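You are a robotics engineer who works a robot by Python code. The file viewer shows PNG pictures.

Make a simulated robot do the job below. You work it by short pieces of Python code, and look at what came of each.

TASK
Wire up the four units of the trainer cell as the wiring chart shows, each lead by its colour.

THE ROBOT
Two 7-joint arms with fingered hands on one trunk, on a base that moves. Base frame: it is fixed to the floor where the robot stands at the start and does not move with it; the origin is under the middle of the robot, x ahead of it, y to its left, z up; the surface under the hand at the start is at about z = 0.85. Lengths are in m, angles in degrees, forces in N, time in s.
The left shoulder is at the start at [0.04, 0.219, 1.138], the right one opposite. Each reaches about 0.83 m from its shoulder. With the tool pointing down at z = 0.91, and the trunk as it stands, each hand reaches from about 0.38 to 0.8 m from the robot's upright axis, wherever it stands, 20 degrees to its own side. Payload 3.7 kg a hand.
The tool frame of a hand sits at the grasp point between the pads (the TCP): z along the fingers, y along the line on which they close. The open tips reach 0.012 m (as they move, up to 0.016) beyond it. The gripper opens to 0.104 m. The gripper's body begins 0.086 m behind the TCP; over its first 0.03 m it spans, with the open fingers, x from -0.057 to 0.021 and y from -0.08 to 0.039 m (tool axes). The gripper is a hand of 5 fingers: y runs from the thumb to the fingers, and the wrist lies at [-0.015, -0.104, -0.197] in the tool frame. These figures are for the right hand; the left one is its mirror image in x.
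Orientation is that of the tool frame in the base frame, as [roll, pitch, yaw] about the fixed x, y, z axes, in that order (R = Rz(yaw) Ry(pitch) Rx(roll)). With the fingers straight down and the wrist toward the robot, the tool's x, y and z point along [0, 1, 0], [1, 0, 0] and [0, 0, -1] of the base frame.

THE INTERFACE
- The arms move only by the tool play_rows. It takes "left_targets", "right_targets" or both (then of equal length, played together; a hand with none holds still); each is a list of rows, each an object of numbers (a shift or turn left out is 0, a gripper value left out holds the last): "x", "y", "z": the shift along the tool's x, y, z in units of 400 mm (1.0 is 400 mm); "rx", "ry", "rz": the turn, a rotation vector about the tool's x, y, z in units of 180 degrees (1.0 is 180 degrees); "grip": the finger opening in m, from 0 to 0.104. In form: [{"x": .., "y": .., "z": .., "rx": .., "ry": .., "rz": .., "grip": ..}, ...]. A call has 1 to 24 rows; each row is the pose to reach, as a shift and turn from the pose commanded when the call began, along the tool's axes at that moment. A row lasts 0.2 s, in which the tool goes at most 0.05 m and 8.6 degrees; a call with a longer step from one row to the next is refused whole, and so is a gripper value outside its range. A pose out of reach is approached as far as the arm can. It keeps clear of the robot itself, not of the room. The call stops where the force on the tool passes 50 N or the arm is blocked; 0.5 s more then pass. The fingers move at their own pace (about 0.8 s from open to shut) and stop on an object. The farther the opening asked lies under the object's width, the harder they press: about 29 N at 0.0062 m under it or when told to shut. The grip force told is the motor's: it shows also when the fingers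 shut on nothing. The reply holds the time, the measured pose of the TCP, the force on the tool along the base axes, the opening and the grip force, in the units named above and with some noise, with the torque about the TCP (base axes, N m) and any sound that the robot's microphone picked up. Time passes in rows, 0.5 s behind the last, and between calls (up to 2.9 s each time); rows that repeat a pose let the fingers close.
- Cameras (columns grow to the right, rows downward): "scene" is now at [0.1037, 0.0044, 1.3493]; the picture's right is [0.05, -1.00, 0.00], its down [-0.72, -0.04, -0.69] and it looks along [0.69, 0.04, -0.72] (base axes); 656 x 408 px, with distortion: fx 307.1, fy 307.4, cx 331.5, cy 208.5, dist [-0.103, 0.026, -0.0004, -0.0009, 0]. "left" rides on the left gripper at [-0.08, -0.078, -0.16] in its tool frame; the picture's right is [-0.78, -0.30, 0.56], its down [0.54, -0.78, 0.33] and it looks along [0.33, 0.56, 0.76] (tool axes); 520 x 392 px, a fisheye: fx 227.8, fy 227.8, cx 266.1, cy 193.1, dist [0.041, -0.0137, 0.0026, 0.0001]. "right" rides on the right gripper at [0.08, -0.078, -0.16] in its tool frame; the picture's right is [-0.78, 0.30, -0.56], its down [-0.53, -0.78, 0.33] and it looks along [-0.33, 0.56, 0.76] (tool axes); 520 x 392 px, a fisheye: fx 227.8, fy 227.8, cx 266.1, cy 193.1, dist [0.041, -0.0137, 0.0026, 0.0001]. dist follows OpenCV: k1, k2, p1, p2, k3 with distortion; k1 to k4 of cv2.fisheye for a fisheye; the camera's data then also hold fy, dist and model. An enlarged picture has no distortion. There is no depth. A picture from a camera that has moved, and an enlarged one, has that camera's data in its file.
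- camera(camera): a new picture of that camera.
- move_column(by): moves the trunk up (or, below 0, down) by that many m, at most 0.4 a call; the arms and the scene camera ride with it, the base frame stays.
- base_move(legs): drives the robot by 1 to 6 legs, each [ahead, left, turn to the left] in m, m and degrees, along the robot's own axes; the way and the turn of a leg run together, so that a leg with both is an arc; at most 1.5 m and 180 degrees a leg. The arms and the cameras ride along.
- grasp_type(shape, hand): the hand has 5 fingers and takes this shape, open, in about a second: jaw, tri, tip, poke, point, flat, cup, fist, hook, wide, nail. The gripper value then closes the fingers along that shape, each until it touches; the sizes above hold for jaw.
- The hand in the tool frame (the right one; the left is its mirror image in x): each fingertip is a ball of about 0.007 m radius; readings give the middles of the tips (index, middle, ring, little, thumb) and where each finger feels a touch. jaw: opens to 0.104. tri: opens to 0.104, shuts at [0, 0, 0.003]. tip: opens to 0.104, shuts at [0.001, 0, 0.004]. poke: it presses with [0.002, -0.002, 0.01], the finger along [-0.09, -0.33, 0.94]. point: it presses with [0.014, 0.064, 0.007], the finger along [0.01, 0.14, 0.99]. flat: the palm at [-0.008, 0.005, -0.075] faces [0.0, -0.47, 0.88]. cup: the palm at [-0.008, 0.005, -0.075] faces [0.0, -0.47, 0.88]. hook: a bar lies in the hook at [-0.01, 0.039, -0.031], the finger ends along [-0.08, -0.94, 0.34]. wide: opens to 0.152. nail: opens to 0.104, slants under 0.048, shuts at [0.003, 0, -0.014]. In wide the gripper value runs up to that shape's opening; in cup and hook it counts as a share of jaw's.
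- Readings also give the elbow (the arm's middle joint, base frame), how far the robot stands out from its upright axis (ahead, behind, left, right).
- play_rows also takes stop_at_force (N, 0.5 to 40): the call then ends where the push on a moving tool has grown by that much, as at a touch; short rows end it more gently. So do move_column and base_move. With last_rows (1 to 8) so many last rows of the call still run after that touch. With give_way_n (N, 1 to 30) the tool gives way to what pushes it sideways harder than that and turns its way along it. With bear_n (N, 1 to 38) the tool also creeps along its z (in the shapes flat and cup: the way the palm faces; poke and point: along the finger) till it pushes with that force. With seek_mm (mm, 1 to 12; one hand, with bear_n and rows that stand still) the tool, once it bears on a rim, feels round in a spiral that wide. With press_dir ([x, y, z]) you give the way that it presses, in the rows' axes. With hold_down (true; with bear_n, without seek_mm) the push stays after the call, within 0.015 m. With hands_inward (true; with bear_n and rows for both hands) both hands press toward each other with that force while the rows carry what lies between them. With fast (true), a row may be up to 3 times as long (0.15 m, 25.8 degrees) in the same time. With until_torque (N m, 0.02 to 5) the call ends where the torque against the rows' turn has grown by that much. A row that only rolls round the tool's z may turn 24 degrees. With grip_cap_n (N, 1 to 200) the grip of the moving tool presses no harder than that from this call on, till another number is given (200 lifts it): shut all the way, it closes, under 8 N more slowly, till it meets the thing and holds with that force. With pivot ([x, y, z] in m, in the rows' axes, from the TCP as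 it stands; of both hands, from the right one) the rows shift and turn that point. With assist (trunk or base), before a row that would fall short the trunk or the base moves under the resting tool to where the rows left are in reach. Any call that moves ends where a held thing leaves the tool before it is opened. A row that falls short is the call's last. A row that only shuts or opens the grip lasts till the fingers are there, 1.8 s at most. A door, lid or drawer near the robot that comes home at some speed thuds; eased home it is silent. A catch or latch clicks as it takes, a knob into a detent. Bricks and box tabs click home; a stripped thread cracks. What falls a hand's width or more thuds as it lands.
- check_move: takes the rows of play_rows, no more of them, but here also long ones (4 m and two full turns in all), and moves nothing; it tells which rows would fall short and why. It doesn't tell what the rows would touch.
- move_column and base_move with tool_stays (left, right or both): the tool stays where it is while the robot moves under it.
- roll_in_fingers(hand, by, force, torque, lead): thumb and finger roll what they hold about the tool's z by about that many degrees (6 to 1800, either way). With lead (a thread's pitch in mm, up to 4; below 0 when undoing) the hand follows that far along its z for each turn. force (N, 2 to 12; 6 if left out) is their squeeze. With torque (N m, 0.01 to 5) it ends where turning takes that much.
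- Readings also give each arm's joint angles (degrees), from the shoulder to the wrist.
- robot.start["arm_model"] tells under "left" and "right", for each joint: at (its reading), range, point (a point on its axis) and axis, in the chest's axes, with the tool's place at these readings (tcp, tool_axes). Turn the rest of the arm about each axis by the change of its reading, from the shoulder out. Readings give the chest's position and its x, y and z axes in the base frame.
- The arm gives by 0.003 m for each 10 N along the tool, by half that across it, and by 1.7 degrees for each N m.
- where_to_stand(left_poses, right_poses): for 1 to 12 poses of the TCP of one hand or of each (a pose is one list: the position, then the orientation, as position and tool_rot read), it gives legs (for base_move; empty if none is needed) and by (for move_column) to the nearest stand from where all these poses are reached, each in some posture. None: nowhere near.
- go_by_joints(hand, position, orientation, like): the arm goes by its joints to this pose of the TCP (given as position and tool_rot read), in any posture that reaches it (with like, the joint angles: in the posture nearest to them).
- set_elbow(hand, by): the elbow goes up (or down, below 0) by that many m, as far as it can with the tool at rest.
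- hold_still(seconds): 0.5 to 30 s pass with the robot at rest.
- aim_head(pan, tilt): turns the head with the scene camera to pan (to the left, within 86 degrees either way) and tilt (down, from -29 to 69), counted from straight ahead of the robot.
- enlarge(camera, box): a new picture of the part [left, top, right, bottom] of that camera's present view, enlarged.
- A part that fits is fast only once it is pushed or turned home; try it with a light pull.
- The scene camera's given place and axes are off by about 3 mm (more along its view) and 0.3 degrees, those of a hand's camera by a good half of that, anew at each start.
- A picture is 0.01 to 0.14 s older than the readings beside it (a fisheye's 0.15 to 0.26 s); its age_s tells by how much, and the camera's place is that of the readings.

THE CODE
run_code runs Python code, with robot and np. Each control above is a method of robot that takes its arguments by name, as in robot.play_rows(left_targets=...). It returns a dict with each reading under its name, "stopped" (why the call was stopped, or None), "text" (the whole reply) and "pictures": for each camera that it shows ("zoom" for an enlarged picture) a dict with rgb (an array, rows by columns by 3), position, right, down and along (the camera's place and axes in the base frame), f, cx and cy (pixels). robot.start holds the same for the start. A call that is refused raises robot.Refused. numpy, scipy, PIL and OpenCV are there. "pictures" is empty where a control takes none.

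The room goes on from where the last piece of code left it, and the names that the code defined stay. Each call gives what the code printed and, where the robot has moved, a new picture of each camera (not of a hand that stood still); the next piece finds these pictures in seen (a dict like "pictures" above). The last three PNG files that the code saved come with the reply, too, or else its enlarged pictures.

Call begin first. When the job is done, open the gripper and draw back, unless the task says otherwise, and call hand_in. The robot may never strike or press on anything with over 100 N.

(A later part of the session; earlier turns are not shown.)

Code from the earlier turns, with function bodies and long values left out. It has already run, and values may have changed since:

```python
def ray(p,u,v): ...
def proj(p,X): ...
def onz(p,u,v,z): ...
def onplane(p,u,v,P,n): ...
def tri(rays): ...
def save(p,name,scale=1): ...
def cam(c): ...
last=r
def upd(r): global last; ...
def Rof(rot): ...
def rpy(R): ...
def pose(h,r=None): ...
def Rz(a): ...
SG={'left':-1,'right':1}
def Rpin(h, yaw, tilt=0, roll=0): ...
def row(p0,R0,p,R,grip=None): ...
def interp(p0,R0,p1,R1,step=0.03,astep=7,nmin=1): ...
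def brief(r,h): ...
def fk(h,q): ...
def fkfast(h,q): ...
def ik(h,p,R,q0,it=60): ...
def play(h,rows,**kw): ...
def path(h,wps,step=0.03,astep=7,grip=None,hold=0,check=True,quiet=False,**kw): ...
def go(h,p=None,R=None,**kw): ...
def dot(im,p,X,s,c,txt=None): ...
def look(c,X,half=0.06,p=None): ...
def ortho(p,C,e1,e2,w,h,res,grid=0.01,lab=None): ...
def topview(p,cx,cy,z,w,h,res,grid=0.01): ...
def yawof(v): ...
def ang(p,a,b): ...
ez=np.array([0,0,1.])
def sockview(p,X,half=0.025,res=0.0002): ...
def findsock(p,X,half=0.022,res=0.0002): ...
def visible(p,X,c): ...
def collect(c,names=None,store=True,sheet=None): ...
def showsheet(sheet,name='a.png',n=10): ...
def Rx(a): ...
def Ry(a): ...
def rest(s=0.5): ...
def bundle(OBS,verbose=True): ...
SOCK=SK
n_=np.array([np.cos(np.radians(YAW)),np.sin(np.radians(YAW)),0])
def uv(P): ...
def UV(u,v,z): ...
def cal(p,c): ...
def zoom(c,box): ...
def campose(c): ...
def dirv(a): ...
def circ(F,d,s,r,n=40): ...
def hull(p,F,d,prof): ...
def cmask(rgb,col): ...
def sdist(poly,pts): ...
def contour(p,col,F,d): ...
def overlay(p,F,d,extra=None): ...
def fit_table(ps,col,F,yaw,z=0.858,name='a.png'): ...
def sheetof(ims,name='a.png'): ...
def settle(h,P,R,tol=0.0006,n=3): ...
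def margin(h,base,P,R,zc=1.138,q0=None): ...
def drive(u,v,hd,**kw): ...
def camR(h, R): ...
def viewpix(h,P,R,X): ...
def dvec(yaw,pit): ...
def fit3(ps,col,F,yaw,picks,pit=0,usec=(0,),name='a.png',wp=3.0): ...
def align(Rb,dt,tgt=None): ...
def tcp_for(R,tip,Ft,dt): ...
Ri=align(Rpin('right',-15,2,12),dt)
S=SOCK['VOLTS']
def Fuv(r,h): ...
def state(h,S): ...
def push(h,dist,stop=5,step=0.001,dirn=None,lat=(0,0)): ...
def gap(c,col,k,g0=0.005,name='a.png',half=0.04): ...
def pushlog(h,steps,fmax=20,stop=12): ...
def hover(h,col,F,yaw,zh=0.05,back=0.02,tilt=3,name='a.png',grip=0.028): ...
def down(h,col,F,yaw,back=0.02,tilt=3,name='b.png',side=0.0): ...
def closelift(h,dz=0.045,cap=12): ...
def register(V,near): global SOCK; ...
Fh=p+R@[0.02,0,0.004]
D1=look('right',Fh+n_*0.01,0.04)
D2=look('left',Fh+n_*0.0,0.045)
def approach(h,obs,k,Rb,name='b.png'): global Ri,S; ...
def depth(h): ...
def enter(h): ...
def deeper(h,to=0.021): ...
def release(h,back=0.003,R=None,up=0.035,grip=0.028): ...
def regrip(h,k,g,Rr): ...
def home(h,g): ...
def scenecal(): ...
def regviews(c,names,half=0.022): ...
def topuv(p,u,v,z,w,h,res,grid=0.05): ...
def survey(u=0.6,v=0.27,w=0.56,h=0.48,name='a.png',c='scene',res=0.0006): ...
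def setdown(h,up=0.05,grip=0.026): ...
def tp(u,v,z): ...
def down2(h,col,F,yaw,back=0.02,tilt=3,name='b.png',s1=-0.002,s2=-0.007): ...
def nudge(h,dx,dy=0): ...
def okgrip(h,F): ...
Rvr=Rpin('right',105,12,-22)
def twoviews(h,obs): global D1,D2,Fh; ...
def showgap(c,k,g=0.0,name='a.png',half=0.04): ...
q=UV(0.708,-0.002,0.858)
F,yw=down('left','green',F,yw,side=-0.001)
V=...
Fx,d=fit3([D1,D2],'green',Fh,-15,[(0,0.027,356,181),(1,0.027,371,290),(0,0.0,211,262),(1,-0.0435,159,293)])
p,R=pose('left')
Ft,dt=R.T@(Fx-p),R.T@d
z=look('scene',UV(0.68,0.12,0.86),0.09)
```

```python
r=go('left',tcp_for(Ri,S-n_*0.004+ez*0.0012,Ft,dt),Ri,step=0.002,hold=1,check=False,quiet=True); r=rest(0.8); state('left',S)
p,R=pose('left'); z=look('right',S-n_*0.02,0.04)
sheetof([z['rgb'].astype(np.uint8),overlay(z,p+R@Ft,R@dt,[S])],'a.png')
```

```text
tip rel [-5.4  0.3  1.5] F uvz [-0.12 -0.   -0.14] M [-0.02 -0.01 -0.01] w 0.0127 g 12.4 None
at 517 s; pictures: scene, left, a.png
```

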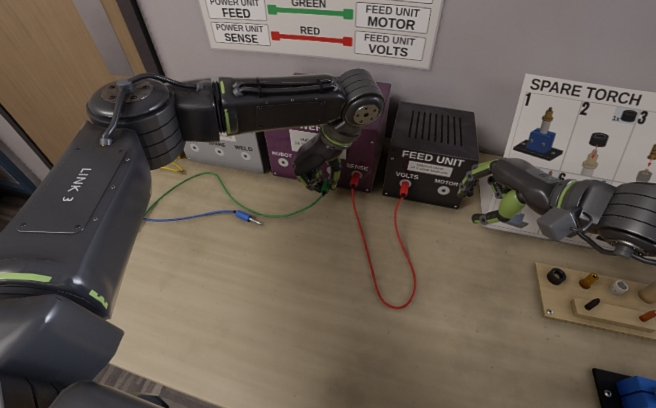

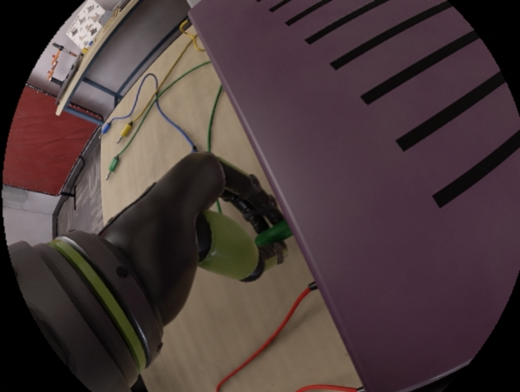

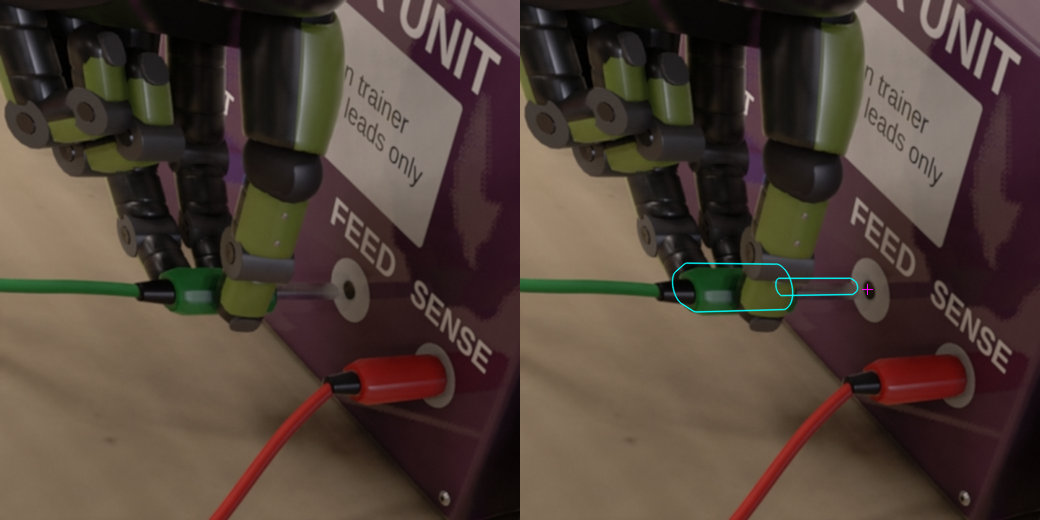

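```python
def enter2(h):
    r=push(h,0.008-depth(h),stop=3,step=0.0015); r=rest(); state(h,S)
    return depth(h)>0.004
def finish(h,obs,k,col,g=None):
    Rr=Rpin(h,-15,10,12*SG[h])
    release(h,0.002,Rr)
    if g is None: g=gap(obs,col,k,0.010)
    else: showgap(obs,k,g)
    if not 0.004<g<0.016: print('odd gap'); return
    r=regrip(h,k,g,Rr); t=r.get(h+'_touch')
    if t and t[0] and t[1] and t[4]:
        home(h,g); release(h,0.004); showgap(obs,k,0.0,'b.png')
if enter2('left'):
    deeper('left',0.021); finish('left','right','FEED','green')
```

```text
tip rel [ 8.8 -0.7  1.4] F uvz [-0.14  0.79 -0.08] M [-0.03 -0.02  0.01] w 0.0123 g 11.8 None
  tip rel [12.9  0.4 -0.2] F uvz [-4.64  1.45  0.19] M [ 0.01 -0.01  0.  ] w 0.0123 g 11.9 None
  tip rel [18.4  1.6  0.7] F uvz [-4.09  1.47  0.13] M [-0.01  0.01  0.05] w 0.0123 g 12.1 None
  tip rel [20.4  0.3 -0.1] F uvz [-7.26  2.49  0.01] M [0.02 0.03 0.02] w 0.0124 g 12.6 None
gap mm, dz, pitch [ 11.4  -1.9 -17.5] inl 0.25
axis pt in tool [0.2 0.3 2.2]
t=536.1 left p=[0.7278, -0.2338, 0.902] rot=[-168.1, 9.6, 167.0] F=[0.43, 1.18, 0.25] M=[-0.03, -0.08, -0.04] w=0.0101 g=20.0 q=[92.3, 24.4, -98.4, 82.2, 72.3, -100.0, 151.1] stop=None  ['left_touch: [[-0.0075, 0.0073, 0.0039], [0.0092, 0.0061, 0.0024], -, -, [0.0002, -0.0089, 0.0023]]']
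moved [ 0.5  0.4 -0.2] F [-6.32  1.3  -0.12] M [ 0.02 -0.03  0.03] w 0.0101 g 20.3  []
moved [ 4.3  0.4 -0.7] F [-10.19   1.1    0.14] M [ 0.01 -0.02  0.05] w 0.0102 g 19.5  []
moved [ 8.1  1.5 -0.2] F [-9.6   2.12  0.03] M [ 0.02 -0.03  0.02] w 0.0095 g 19.6  []
moved [ 9.6  2.7 -0.5] F [-9.12  1.08  0.26] M [0.01 0.02 0.08] w 0.0098 g 19.8  []
moved [12.   0.9 -1.7] F [-9.27  1.78  0.22] M [0.03 0.03 0.02] w 0.0099 g 20.3  ['heard: snap']
moved [13.5  1.3 -1.2] F [-9.8   1.74  0.32] M [0.01 0.   0.05] w 0.0099 g 19.8  []
moved [14.   1.6 -1.3] F [-14.59   1.14   0.14] M [-0.01 -0.    0.05] w 0.0089 g 19.5  []
moved [14.9  2.6  0. ] F [-16.69   1.32   0.11] M [-0.01  0.01  0.02] w 0.0091 g 19.8  []
at 553 s; pictures: scene, left, a.png, b.png
```

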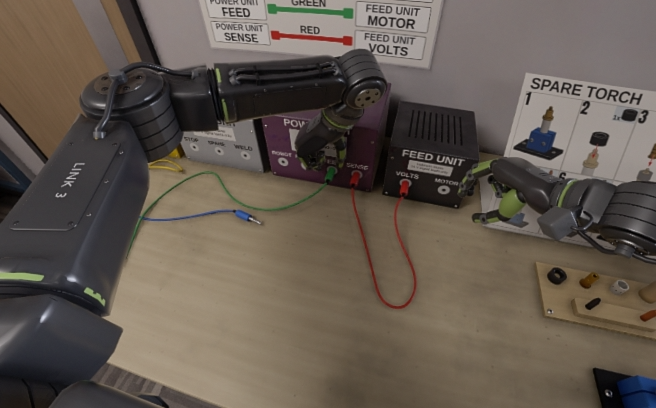

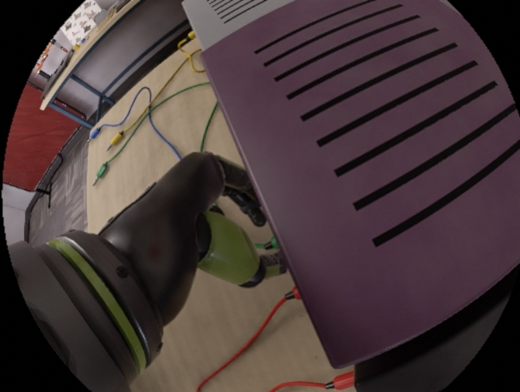

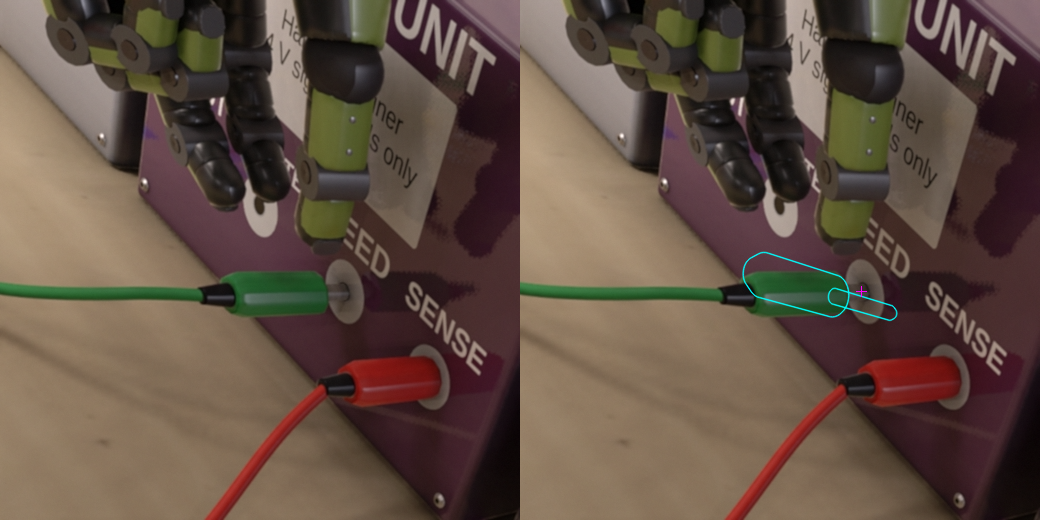

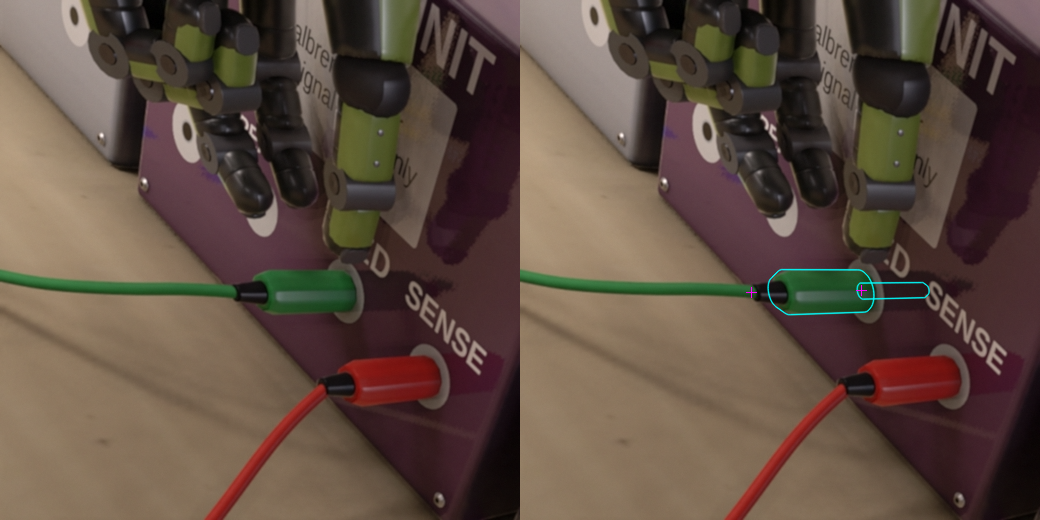

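```python
SOUNDS=[]
def upd(r):
    global last
    if 'left_position' in r: last=r
    for l in r['text'].split('\n'):
        if 'heard' in l or 'sound' in l: SOUNDS.append((r.get('clock'),l)); print('   <<',r.get('clock'),l)
    return r
p,R=pose('left')
r=path('left',[(p-n_*0.06+ez*0.04,None),(UV(0.65,0.0,1.03),Rpin('left',-110,3))])
r=path('right',[(UV(0.62,-0.36,1.08),Rpin('right',80,5,-5))])
r=drive(0.0,0.13,-15); r=upd(robot.aim_head(pan=5,tilt=46)); rest()
survey(0.57,0.15,0.76,0.52,res=0.0007)
```

```text
t=557.0 left p=[0.629, -0.1688, 1.0325] rot=[179.9, 3.0, 70.1] F=[0.5, -0.2, 0.7] M=[-0.01, -0.03, 0.0] w=0.0275 g=0.0 q=[112.9, 60.7, -97.8, 125.0, 74.8, -72.9, 63.9] stop=None  
t=558.9 right p=[0.5037, -0.5087, 1.0779] rot=[174.8, -4.9, 80.6] F=[-0.7, 0.1, -0.2] M=[0.03, 0.02, 0.01] w=0.0305 g=0.1 q=[119.3, 58.8, -93.9, 132.3, -103.0, 76.6, -106.5] stop=None  
base [-0.0033  0.1254] -15.1 None chest z 1.1397
at 563 s; pictures: scene, right, left, a.png
```

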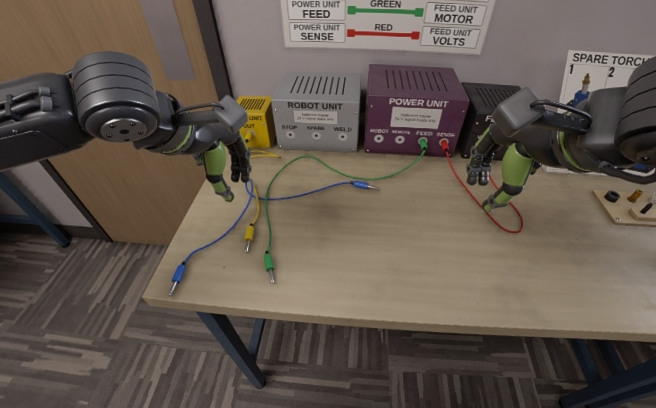

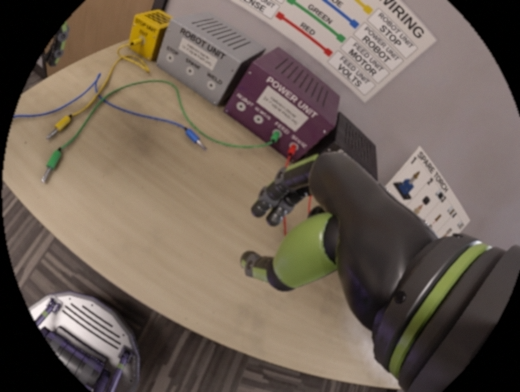

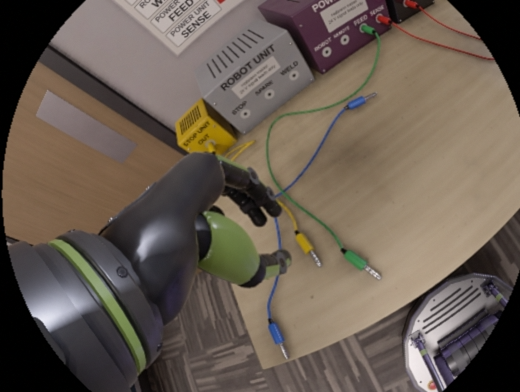

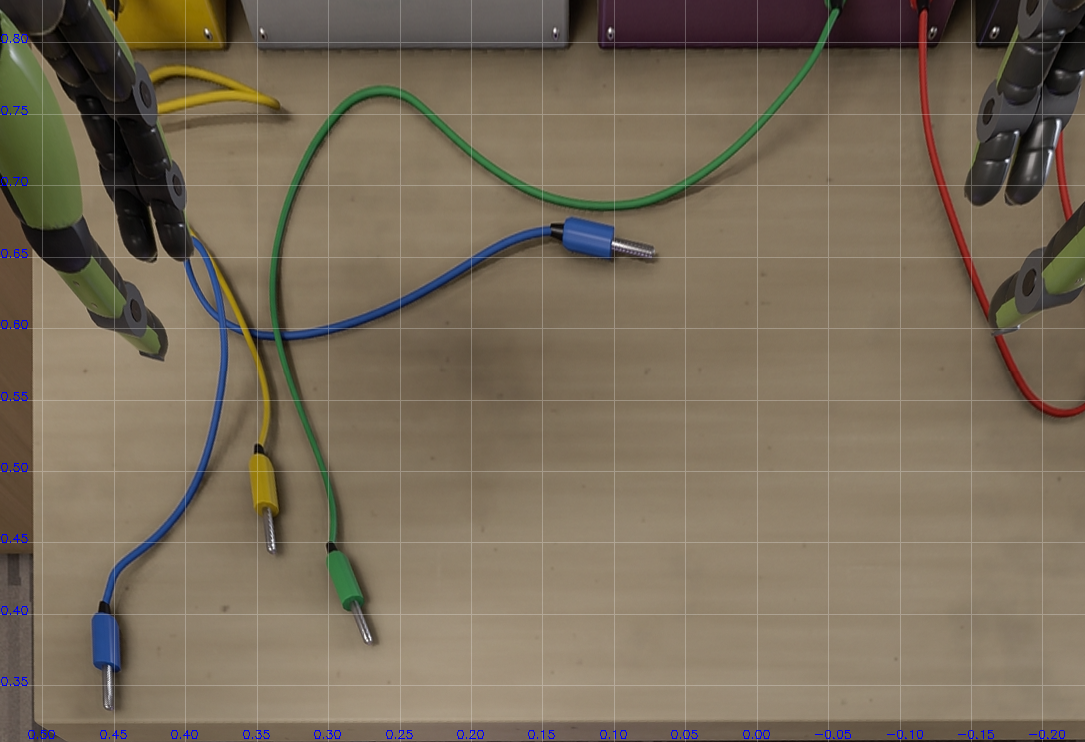

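```python
q=UV(0.405,0.282,0.858)
r=go('left',UV(0.43,0.29,0.98),Rpin('left',-172,3),grip=0.027)
F,yw=hover('left','green',q,-172,zh=0.06,grip=0.027)
F,yw=down('left','green',F,yw,side=-0.0005)
print(okgrip('left',F))
if okgrip('left',F):
    r=closelift('left',dz=0.04)
    if r.get('left_touch') and not r['stopped']:
        r=path('left',[(UV(0.48,0.28,1.05),Rpin('left',-160,3)),(UV(0.56,0.24,1.2),Rpin('left',-130,3))],step=0.02,astep=5); rest()
```

```text
t=565.6 left p=[0.4901, 0.1686, 0.9829] rot=[180.0, 2.9, 8.1] F=[0.7, 0.4, -0.3] M=[0.0, -0.03, 0.02] w=0.0269 g=0.1 q=[99.2, 60.1, -93.3, 110.7, 110.0, -58.1, -19.2] stop=None  
fit green [0.4643 0.168  0.858 ] yaw -173.6 inliers 0.37
fit green [0.4635 0.1664 0.858 ] yaw -172.1 inliers 0.52
t=571.7 left p=[0.4833, 0.169, 0.8622] rot=[179.9, 2.7, 6.5] F=[0.07, 0.03, 2.38] M=[-0.06, -0.06, -0.03] w=0.029 g=0.0 q=[85.0, 59.4, -99.3, 110.1, 100.5, -44.1, -25.2] stop=None  ['left_touch: [-, [0.0132, 0.018, 0.0109], -, -, -]']
fit green [0.4626 0.1675 0.858 ] yaw -173.5 inliers 0.37
front in tool mm [-20.5  -0.8   5.2] dyaw 0.1
True
t=573.9 left p=[0.4831, 0.169, 0.8623] rot=[179.7, 2.9, 6.3] F=[-0.35, -0.59, 2.46] M=[-0.04, -0.03, -0.04] w=0.0111 g=11.9 q=[84.8, 59.4, -99.1, 109.9, 101.1, -44.3, -25.7] stop=None  ['left_touch: [[-0.0074, 0.0072, 0.0043], [0.0106, 0.0084, 0.006], -, -, [0.0005, -0.0082, 0.0046]]']
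[[-0.0079, 0.0116, 0.0042], [0.0092, 0.0125, 0.0045], [0.0255, -0.0056, -0.0639], [0.0356, -0.0074, -0.0685], [-0.0007, -0.0139, 0.0033]]
t=576.4 left p=[0.4845, 0.1703, 0.901] rot=[179.8, 3.1, 6.3] F=[-0.42, 0.11, -0.25] M=[-0.02, 0.01, -0.02] w=0.0111 g=12.2 q=[88.4, 60.5, -96.1, 111.4, 103.6, -49.3, -23.9] stop=None  ['left_touch: [[-0.0087, 0.0071, 0.0047], [0.0086, 0.0076, 0.0038], -, -, [0.0, -0.008, 0.0035]]']
t=580.4 left p=[0.6023, 0.0846, 1.1993] rot=[179.8, 2.7, 50.0] F=[0.0, 0.2, -0.5] M=[0.01, 0.0, -0.02] w=0.0106 g=12.3 q=[121.9, 31.5, -92.2, 75.2, 101.8, -75.0, 22.8] stop=None  ['left_touch: [[-0.0084, 0.0064, 0.0043], [0.0086, 0.0076, 0.0042], -, -, [0.0003, -0.0078, 0.003]]']
at 581 s; pictures: scene, left, a.png, b.png
```

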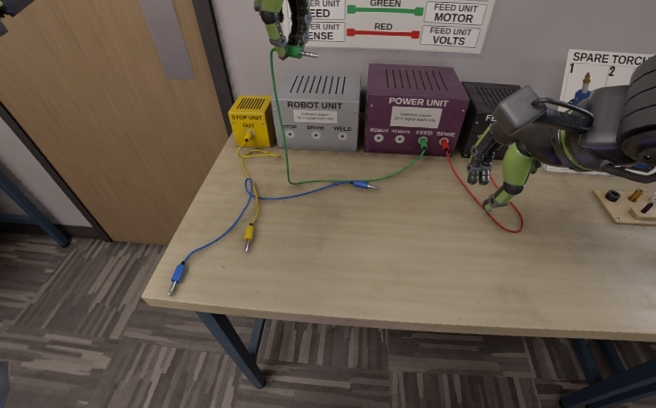

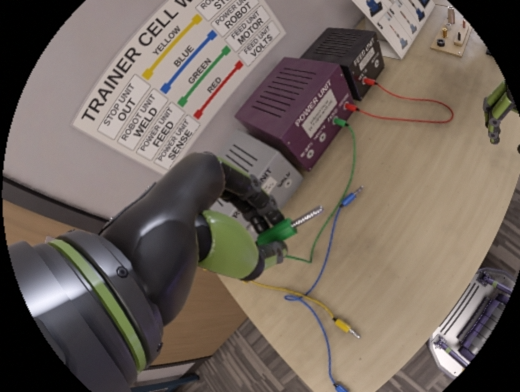

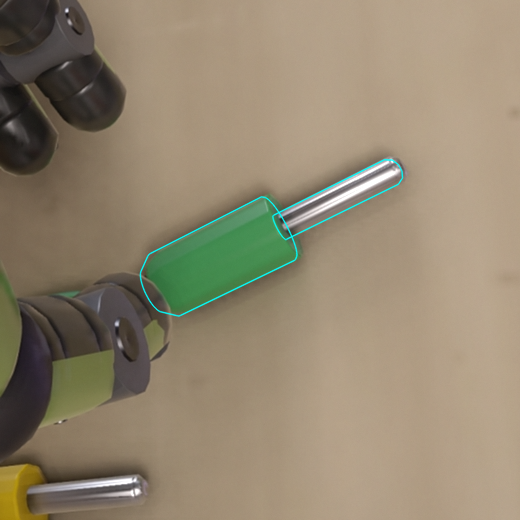

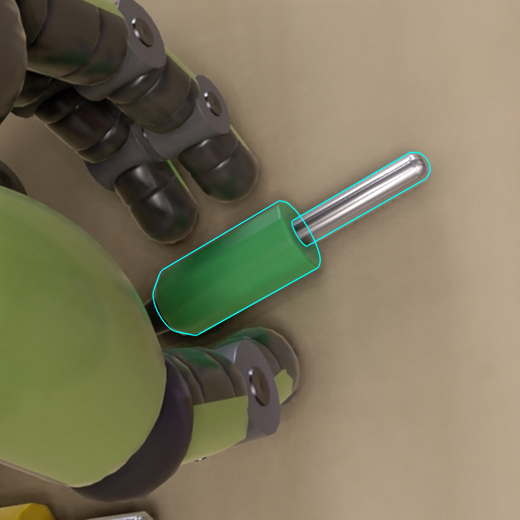

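```python
r=path('left',[(UV(0.56,0.24,1.33),Rpin('left',-130,3))],step=0.015,astep=5); rest()
z=look('scene',UV(0.66,0.13,0.9),0.16); save(z,'a.png',1.4)
```

```text
t=583.3 left p=[0.6041, 0.0858, 1.3287] rot=[-179.8, 3.0, 50.0] F=[1.4, 0.4, -0.9] M=[0.0, 0.01, 0.0] w=0.0106 g=11.7 q=[130.4, 15.7, -87.1, 40.4, 106.1, -91.0, 7.1] stop=None  ['left_touch: [[-0.0074, 0.0072, 0.0038], [0.007, 0.0071, 0.0035], -, -, [-0.0003, -0.0082, 0.0033]]']
at 584 s; pictures: scene, left, a.png
```

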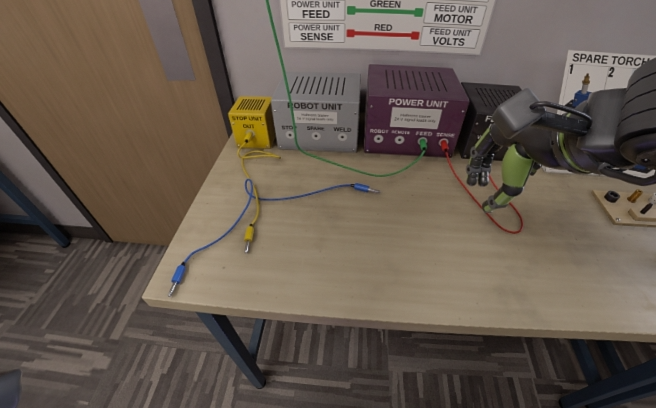

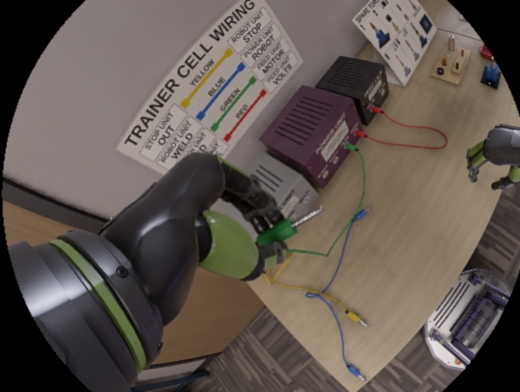

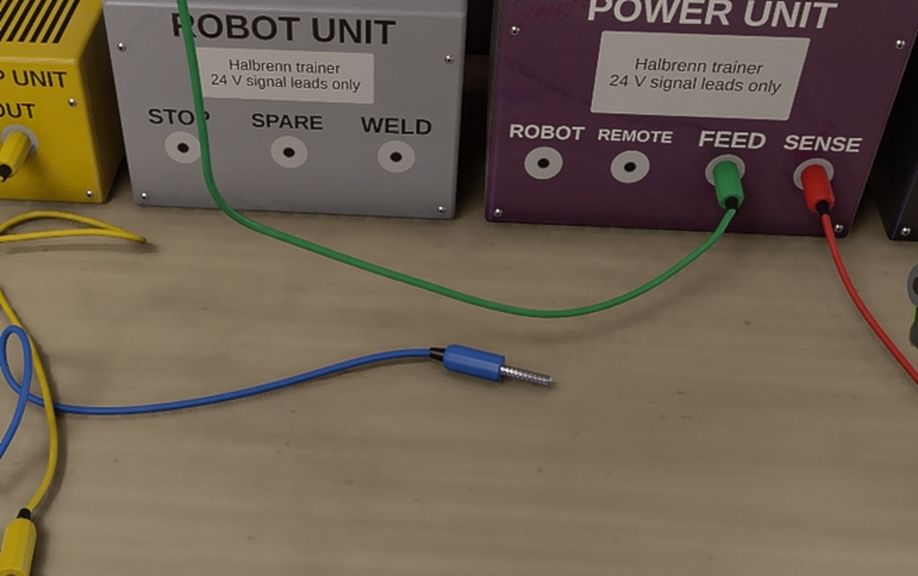

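```python
r=path('left',[(UV(0.44,0.22,1.30),Rpin('left',-125,3))],step=0.015,astep=5)
r=drive(0.0,-0.12,-15); brief(r,'left')
r=path('left',[(UV(0.42,-0.02,1.27),Rpin('left',-115,3))],step=0.015,astep=5)
r=drive(0.0,-0.40,-15); brief(r,'left')
r=upd(robot.aim_head(pan=15,tilt=42)); rest()
```

```text
t=586.3 left p=[0.4804, 0.1004, 1.3037] rot=[179.8, 3.2, 54.8] F=[-0.5, 0.5, -0.4] M=[-0.02, 0.01, -0.01] w=0.0106 g=12.3 q=[137.3, 32.9, -87.2, 84.3, 108.5, -89.0, 38.7] stop=None  ['left_touch: [[-0.0087, 0.0069, 0.0028], [0.0078, 0.0066, 0.0045], -, -, [-0.0002, -0.0088, 0.0029]]']
base [-0.0004 -0.1241] -15.3 None chest z 1.1393
t=588.9 left p=[0.4219, -0.1451, 1.3037] rot=[-179.8, 3.3, 54.5] F=[0.3, -0.7, 0.2] M=[-0.04, 0.02, 0.02] w=0.0106 g=12.1 q=[137.3, 32.7, -87.1, 84.1, 108.7, -89.2, 38.7] stop=None  ['left_touch: [[-0.0083, 0.0072, 0.004], [0.0086, 0.0071, 0.0042], -, -, [-0.0001, -0.0089, 0.0031]]']
t=590.2 left p=[0.3978, -0.1278, 1.2687] rot=[-179.9, 2.7, 65.4] F=[0.7, 0.0, -0.5] M=[-0.02, 0.03, -0.01] w=0.0108 g=12.1 q=[139.4, 37.1, -89.5, 97.5, 105.2, -89.9, 55.4] stop=None  ['left_touch: [[-0.0083, 0.007, 0.0034], [0.0098, 0.0061, 0.0036], -, -, [-0.0009, -0.0096, 0.0029]]']
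base [ 0.0035 -0.4078] -15.2 None chest z 1.1387
t=593.0 left p=[0.3238, -0.4025, 1.2693] rot=[179.9, 2.8, 64.9] F=[0.4, 0.6, -0.4] M=[0.0, -0.01, 0.03] w=0.0099 g=11.9 q=[139.4, 37.0, -89.5, 97.3, 105.3, -89.9, 55.2] stop=None  ['left_touch: [[-0.008, 0.0068, 0.0047], [0.0085, 0.007, 0.003], -, -, [0.0002, -0.0094, 0.0034]]']
at 595 s; pictures: scene, right, left
```

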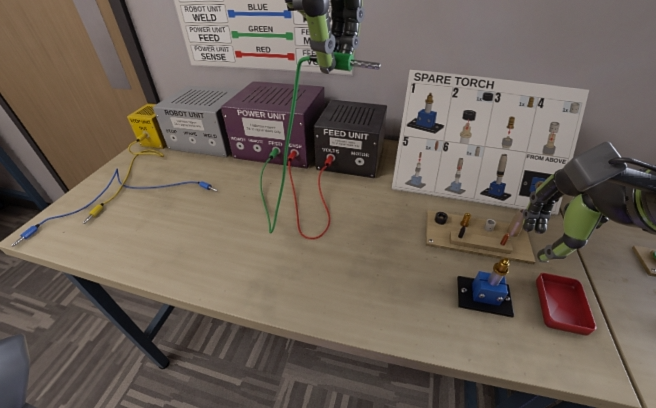

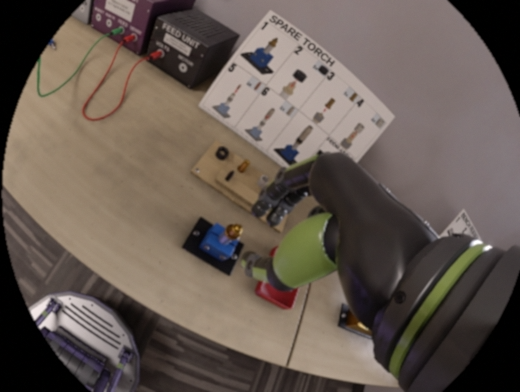

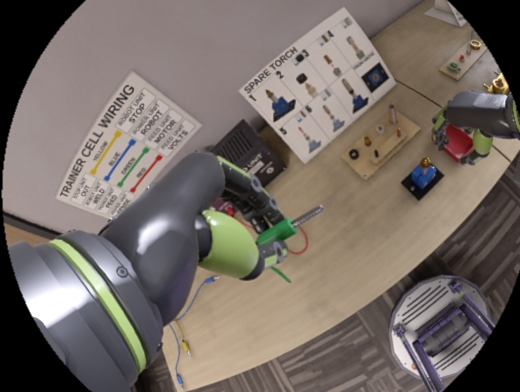

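```python
sc=campose('scene')
for nm,q,z in [('card BL',(391,189),0.85),('card BR',(560,222),0.85),('tray L',(426,243),0.86),('tray FL',(427,208),0.86),('vise',(458,305),0.855),('vise far',(457,277),0.855)]: print(nm,uv(onz(sc,*q,z)))
print('card top',uv(tri([ray(sc,408,70),ray(cal(seen['right'],'right'),269,10)])[0]))
print('torch top',uv(tri([ray(sc,504,259),ray(cal(seen['right'],'right'),240,227)])[0]))
r=path('left',[(UV(0.42,-0.34,1.12),Rpin('left',-95,3)),(UV(0.46,-0.32,1.0),Rpin('left',-70,3))],step=0.015,astep=5); rest()
```

```text
card BL [ 0.7636 -0.3719  0.85  ]
card BR [ 0.7395 -0.795   0.85  ]
tray L [ 0.5817 -0.4675  0.86  ]
tray FL [ 0.6981 -0.4661  0.86  ]
vise [ 0.4454 -0.5326  0.855 ]
vise far [ 0.5095 -0.5325  0.855 ]
card top [ 0.9159 -0.3687  1.1118]
torch top [ 0.4813 -0.5829  0.9586]
t=599.3 left p=[0.3598, -0.4291, 0.9997] rot=[-179.9, 2.8, 110.2] F=[0.1, -0.9, -0.3] M=[0.02, -0.03, -0.02] w=0.0106 g=12.2 q=[121.6, 22.6, -113.5, 115.1, 79.8, -87.3, 125.6] stop=None  ['left_touch: [[-0.0078, 0.0066, 0.0043], [0.0099, 0.0075, 0.0027], -, -, [0.0002, -0.0095, 0.0031]]']
at 600 s; pictures: scene, left
```

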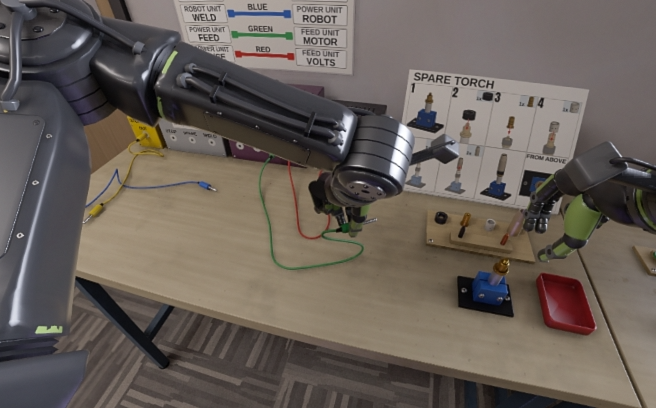

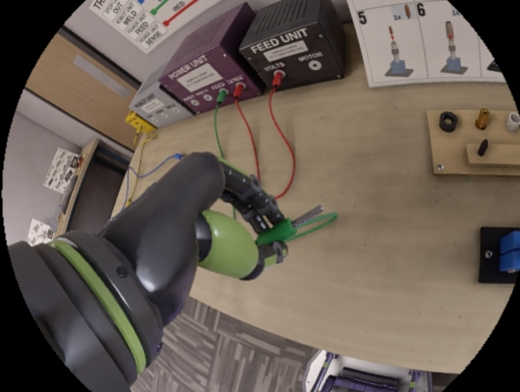

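```python
r=go('left',UV(0.455,-0.25,0.99),Rpin('left',-65,3),step=0.015,astep=5)
r=drive(0.2,-0.46,-15); brief(r,'left'); rest()
V=regviews('left',['REMOTE','ROBOT','MOTOR'])
r=go('left',UV(0.66,-0.30,0.93),Rpin('left',-60,3),step=0.015,astep=5); rest()
V+=regviews('left',['REMOTE','ROBOT','MOTOR'])
r=path('left',[(SOCK['MOTOR']-n_*0.10+ez*0.005,Rpin('left',-15,3,-12))],step=0.012,astep=5)
r=path('right',[(UV(0.68,-0.55,1.02),Rpin('right',105,12,-14))]); rest(1.0)
V+=regviews('right',['REMOTE','ROBOT','MOTOR']); register(V,'MOTOR')
twoviews('left','right')
```

```text
t=601.3 left p=[0.3762, -0.3574, 0.9909] rot=[-179.8, 3.2, 114.8] F=[0.9, -1.0, -0.2] M=[0.0, 0.0, -0.03] w=0.0103 g=12.2 q=[123.1, 34.2, -118.1, 120.9, 76.4, -86.8, 124.7] stop=None  ['left_touch: [[-0.0091, 0.0069, 0.0042], [0.0091, 0.0083, 0.0041], -, -, [0.0005, -0.0084, 0.0033]]']
base [ 0.1959 -0.4633] -15.1 None chest z 1.1405
t=603.5 left p=[0.5535, -0.4561, 0.9893] rot=[-179.9, 3.0, 115.1] F=[0.1, -0.4, -0.5] M=[0.02, -0.01, -0.06] w=0.0106 g=11.7 q=[123.0, 34.1, -118.2, 120.9, 76.1, -87.0, 124.8] stop=None  ['left_touch: [[-0.0085, 0.0064, 0.0045], [0.0092, 0.0068, 0.0038], -, -, [-0.0001, -0.0081, 0.0037]]']
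t=605.4 left p=[0.5586, -0.4612, 0.929] rot=[-179.9, 2.8, 119.8] F=[0.6, 0.0, 0.2] M=[-0.02, -0.04, -0.03] w=0.0106 g=12.0 q=[115.6, 30.0, -122.1, 118.3, 70.7, -85.6, 133.7] stop=None  ['left_touch: [[-0.0081, 0.0072, 0.0037], [0.0089, 0.007, 0.003], -, -, [0.0002, -0.0078, 0.0036]]']
t=608.1 left p=[0.601, -0.448, 0.9072] rot=[-168.1, 2.8, 165.6] F=[0.5, -0.4, -0.2] M=[0.03, 0.03, -0.02] w=0.0103 g=12.6 q=[107.0, 28.5, -117.2, 94.8, 89.9, -91.5, 154.1] stop=None  ['left_touch: [[-0.0089, 0.0065, 0.0042], [0.0093, 0.0076, 0.0023], -, -, [-0.0006, -0.0078, 0.0034]]']
t=609.7 right p=[0.5151, -0.7079, 1.0204] rot=[165.5, -11.4, 108.1] F=[-0.9, 0.0, -0.2] M=[0.01, 0.0, 0.01] w=0.0305 g=0.1 q=[102.0, 54.4, -96.1, 119.0, -108.3, 42.6, -131.9] stop=None  
shift u,v,z,yaw [ 0.77 -1.14  0.11 -0.18] res [('l', 'REMOTE', 0.5), ('l', 'MOTOR', 0.5), ('l', 'MOTOR', 0.9), ('r', 'MOTOR', 1.5)]
at 611 s; pictures: scene, right, left, a.png, b.png
```

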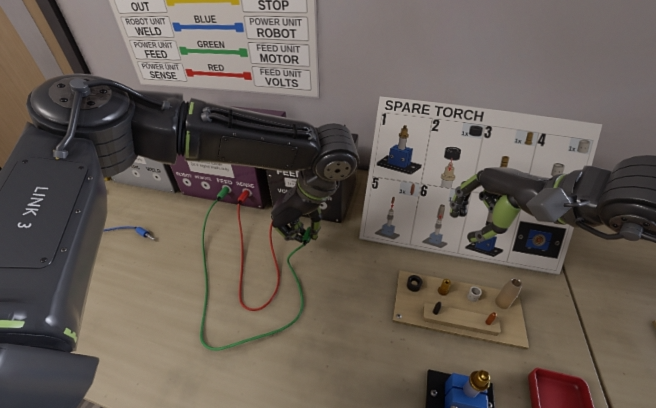

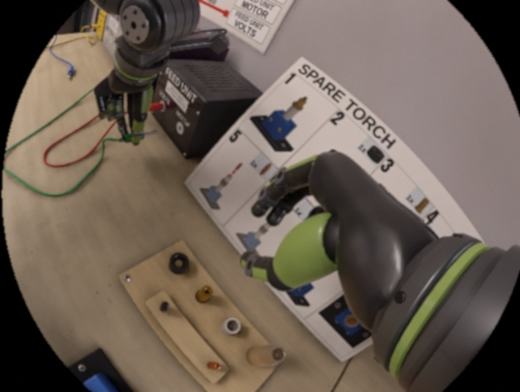

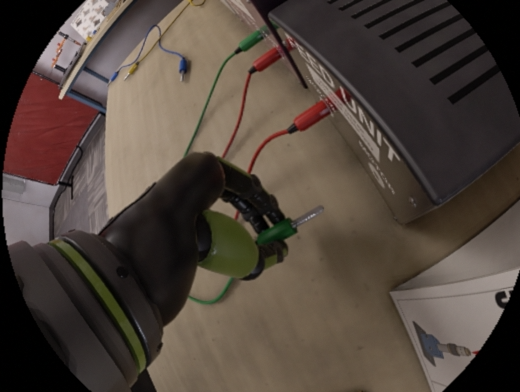

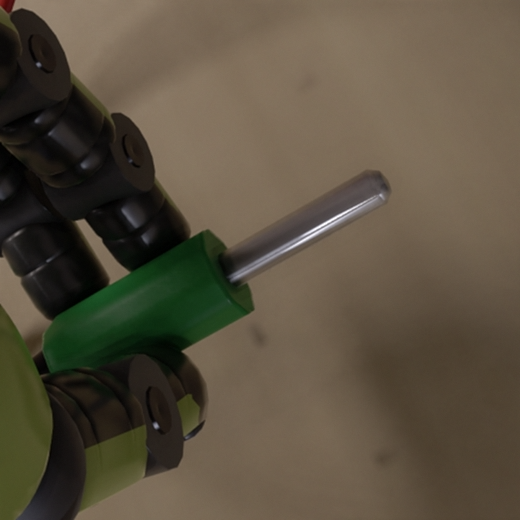

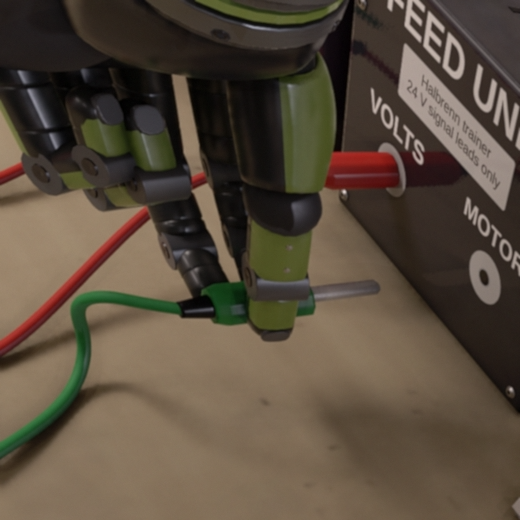

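```python
Fx,d=fit3([D1,D2],'green',Fh,-15,[(0,0.027,372,189),(1,0.027,371,288),(0,0.0,229,269),(1,-0.0435,180,309)])
p,R=pose('left'); Ft,dt=R.T@(Fx-p),R.T@d; print(Ft,dt)
z,z2=approach('left','right','MOTOR',Rpin('left',-15,3,-12))
```

```text
front uv [ 0.7171 -0.2785  0.9038] tip uv [ 0.7471 -0.2782  0.9031] yaw -14.5 pitch -1.4 pick res mm [0.3033 0.5467 0.54   0.34  ]
[-0.0201 -0.0012  0.0045] [-0.9973  0.0141  0.0726]
  tip rel [-5.9  1.  -1.2] F uvz [-0.19  0.08 -0.02] M [ 0.02  0.01 -0.01] w 0.0109 g 12.7 None
  q [105.1, 25.2, -117.9, 84.3, 88.6, -88.8, 147.6]
at 614 s; pictures: scene, left, a.png, b.png
```

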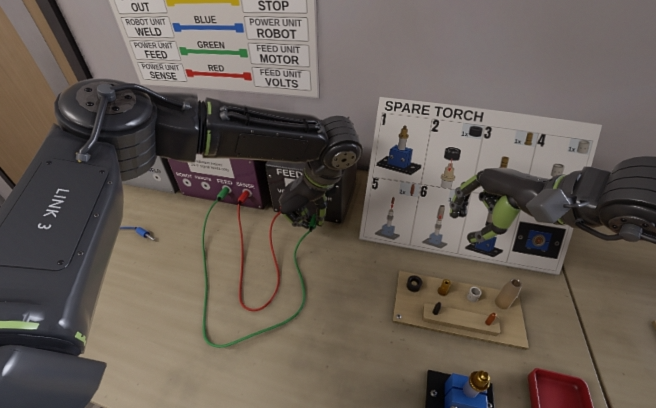

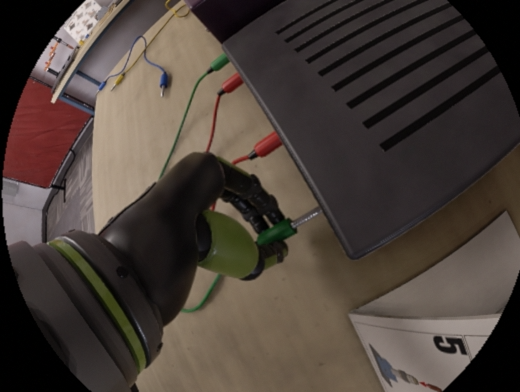

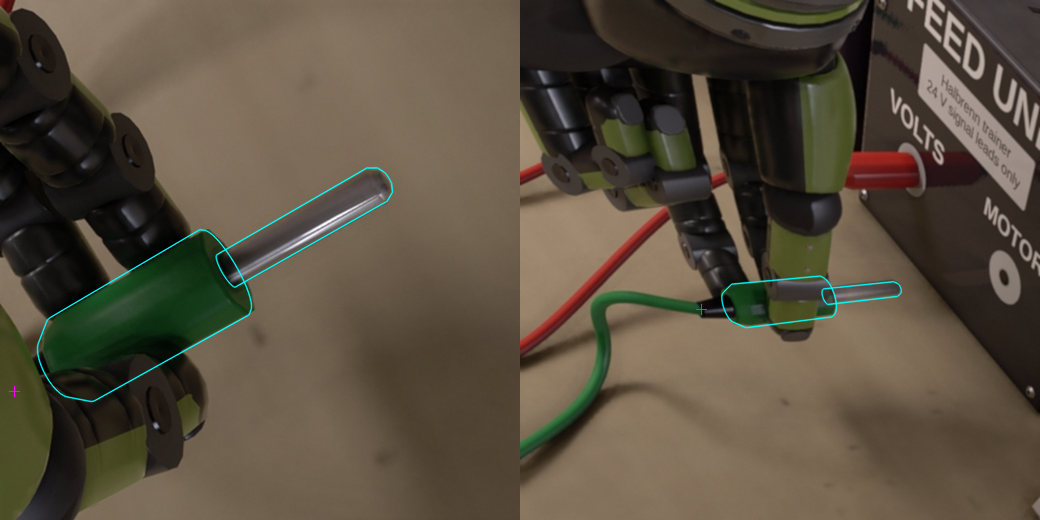

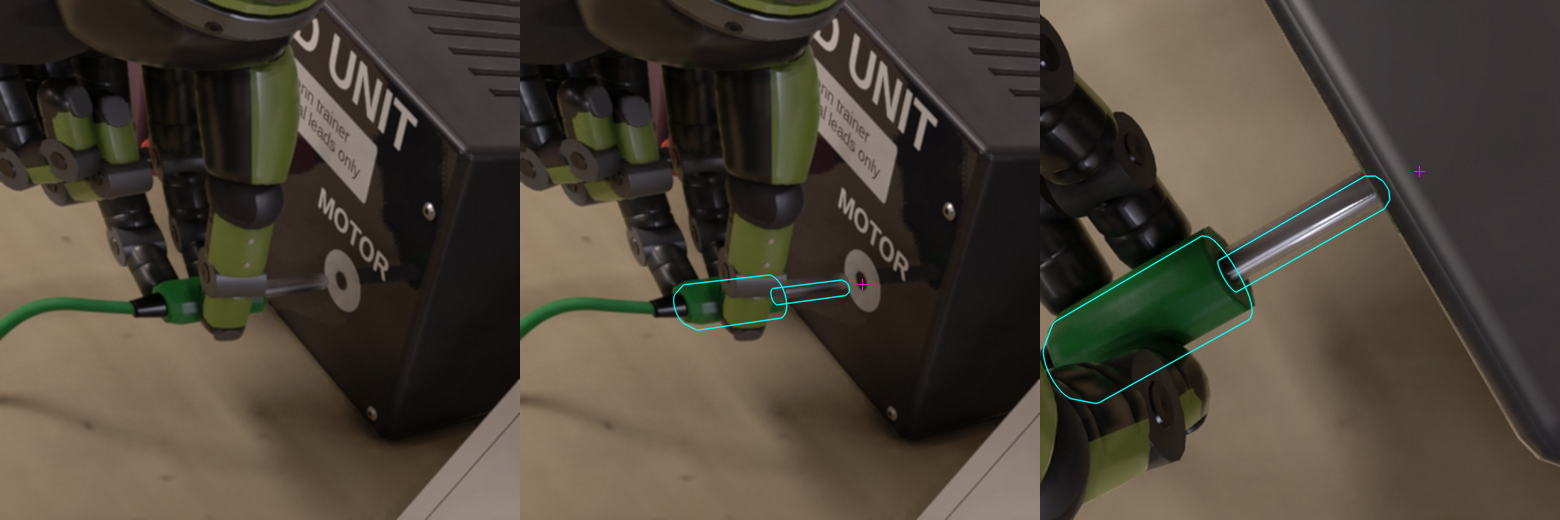

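```python
def enter2(h,lat=(0,0)):
    if lat!=(0,0): r=push(h,0.002,stop=3,step=0.001,lat=lat)
    r=push(h,0.008-depth(h),stop=3,step=0.0015); r=rest(); state(h,S)
    return depth(h)>0.004
if enter2('left',(-0.0008,0.0003)):
    deeper('left',0.021); finish('left','right','MOTOR','green',g=0.0105)
```

```text
tip rel [ 9.5 -0.3 -0.5] F uvz [-0.   -0.19 -0.25] M [-0.03  0.03  0.03] w 0.011 g 11.7 None
  tip rel [12.2  0.8 -1.4] F uvz [-4.04  0.36 -0.08] M [0.02 0.03 0.  ] w 0.0111 g 12.0 None
  tip rel [17.6 -0.1 -0.4] F uvz [-4.37  0.7  -0.05] M [0.01 0.03 0.05] w 0.0109 g 11.7 None
  tip rel [19.7  0.2  0. ] F uvz [-8.1  -0.07  0.5 ] M [0.02 0.03 0.  ] w 0.012 g 11.7 None
  tip rel [22.1  0.6 -0.4] F uvz [-10.22  -0.17   0.72] M [0.   0.06 0.03] w 0.0119 g 12.2 None
axis pt in tool [ 1.8 -0.3  2.2]
t=635.1 left p=[0.6684, -0.4663, 0.9026] rot=[-167.6, 9.8, 167.3] F=[-0.68, 0.38, -0.21] M=[0.0, 0.02, 0.03] w=0.0121 g=19.8 q=[103.7, 24.1, -116.9, 81.9, 84.6, -87.2, 151.0] stop=None  ['left_touch: [[-0.0085, 0.0083, 0.0036], [0.008, 0.0081, 0.0029], -, -, [0.0004, -0.0086, 0.0022]]']
moved [0.5 0.2 0. ] F [-5.45  0.44  0.37] M [-0.02  0.03  0.02] w 0.0122 g 20.4  []
moved [ 1.7 -0.6 -0.5] F [-12.38   2.15   0.61] M [-0.01  0.07  0.1 ] w 0.0122 g 20.0  []
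moved [ 5.4 -0.3 -1.3] F [-9.58  2.43  0.98] M [0.04 0.05 0.03] w 0.0122 g 20.3  []
moved [ 7.8 -0.7 -0.1] F [-9.59  2.16  1.03] M [0.01 0.03 0.02] w 0.0116 g 20.2  []
moved [10.7 -0.2  1.7] F [-8.98  1.41  0.22] M [ 0.02 -0.    0.04] w 0.0116 g 19.8  []
   << 642.6 heard: snap
moved [10.5 -0.5  1.1] F [-9.26  1.21  0.93] M [-0.    0.01  0.01] w 0.0116 g 20.3  ['heard: snap']
moved [12.9 -1.1  1.1] F [-10.22   2.86  -0.23] M [0.03 0.06 0.  ] w 0.0118 g 20.3  []
moved [12.2  0.1  1.1] F [-14.96   1.9    0.13] M [0.   0.03 0.01] w 0.0117 g 20.3  []
moved [12.3  0.6  0.8] F [-16.49   1.03   0.39] M [0.01 0.02 0.03] w 0.0118 g 19.4  []
at 653 s; pictures: scene, left, a.png, b.png
```

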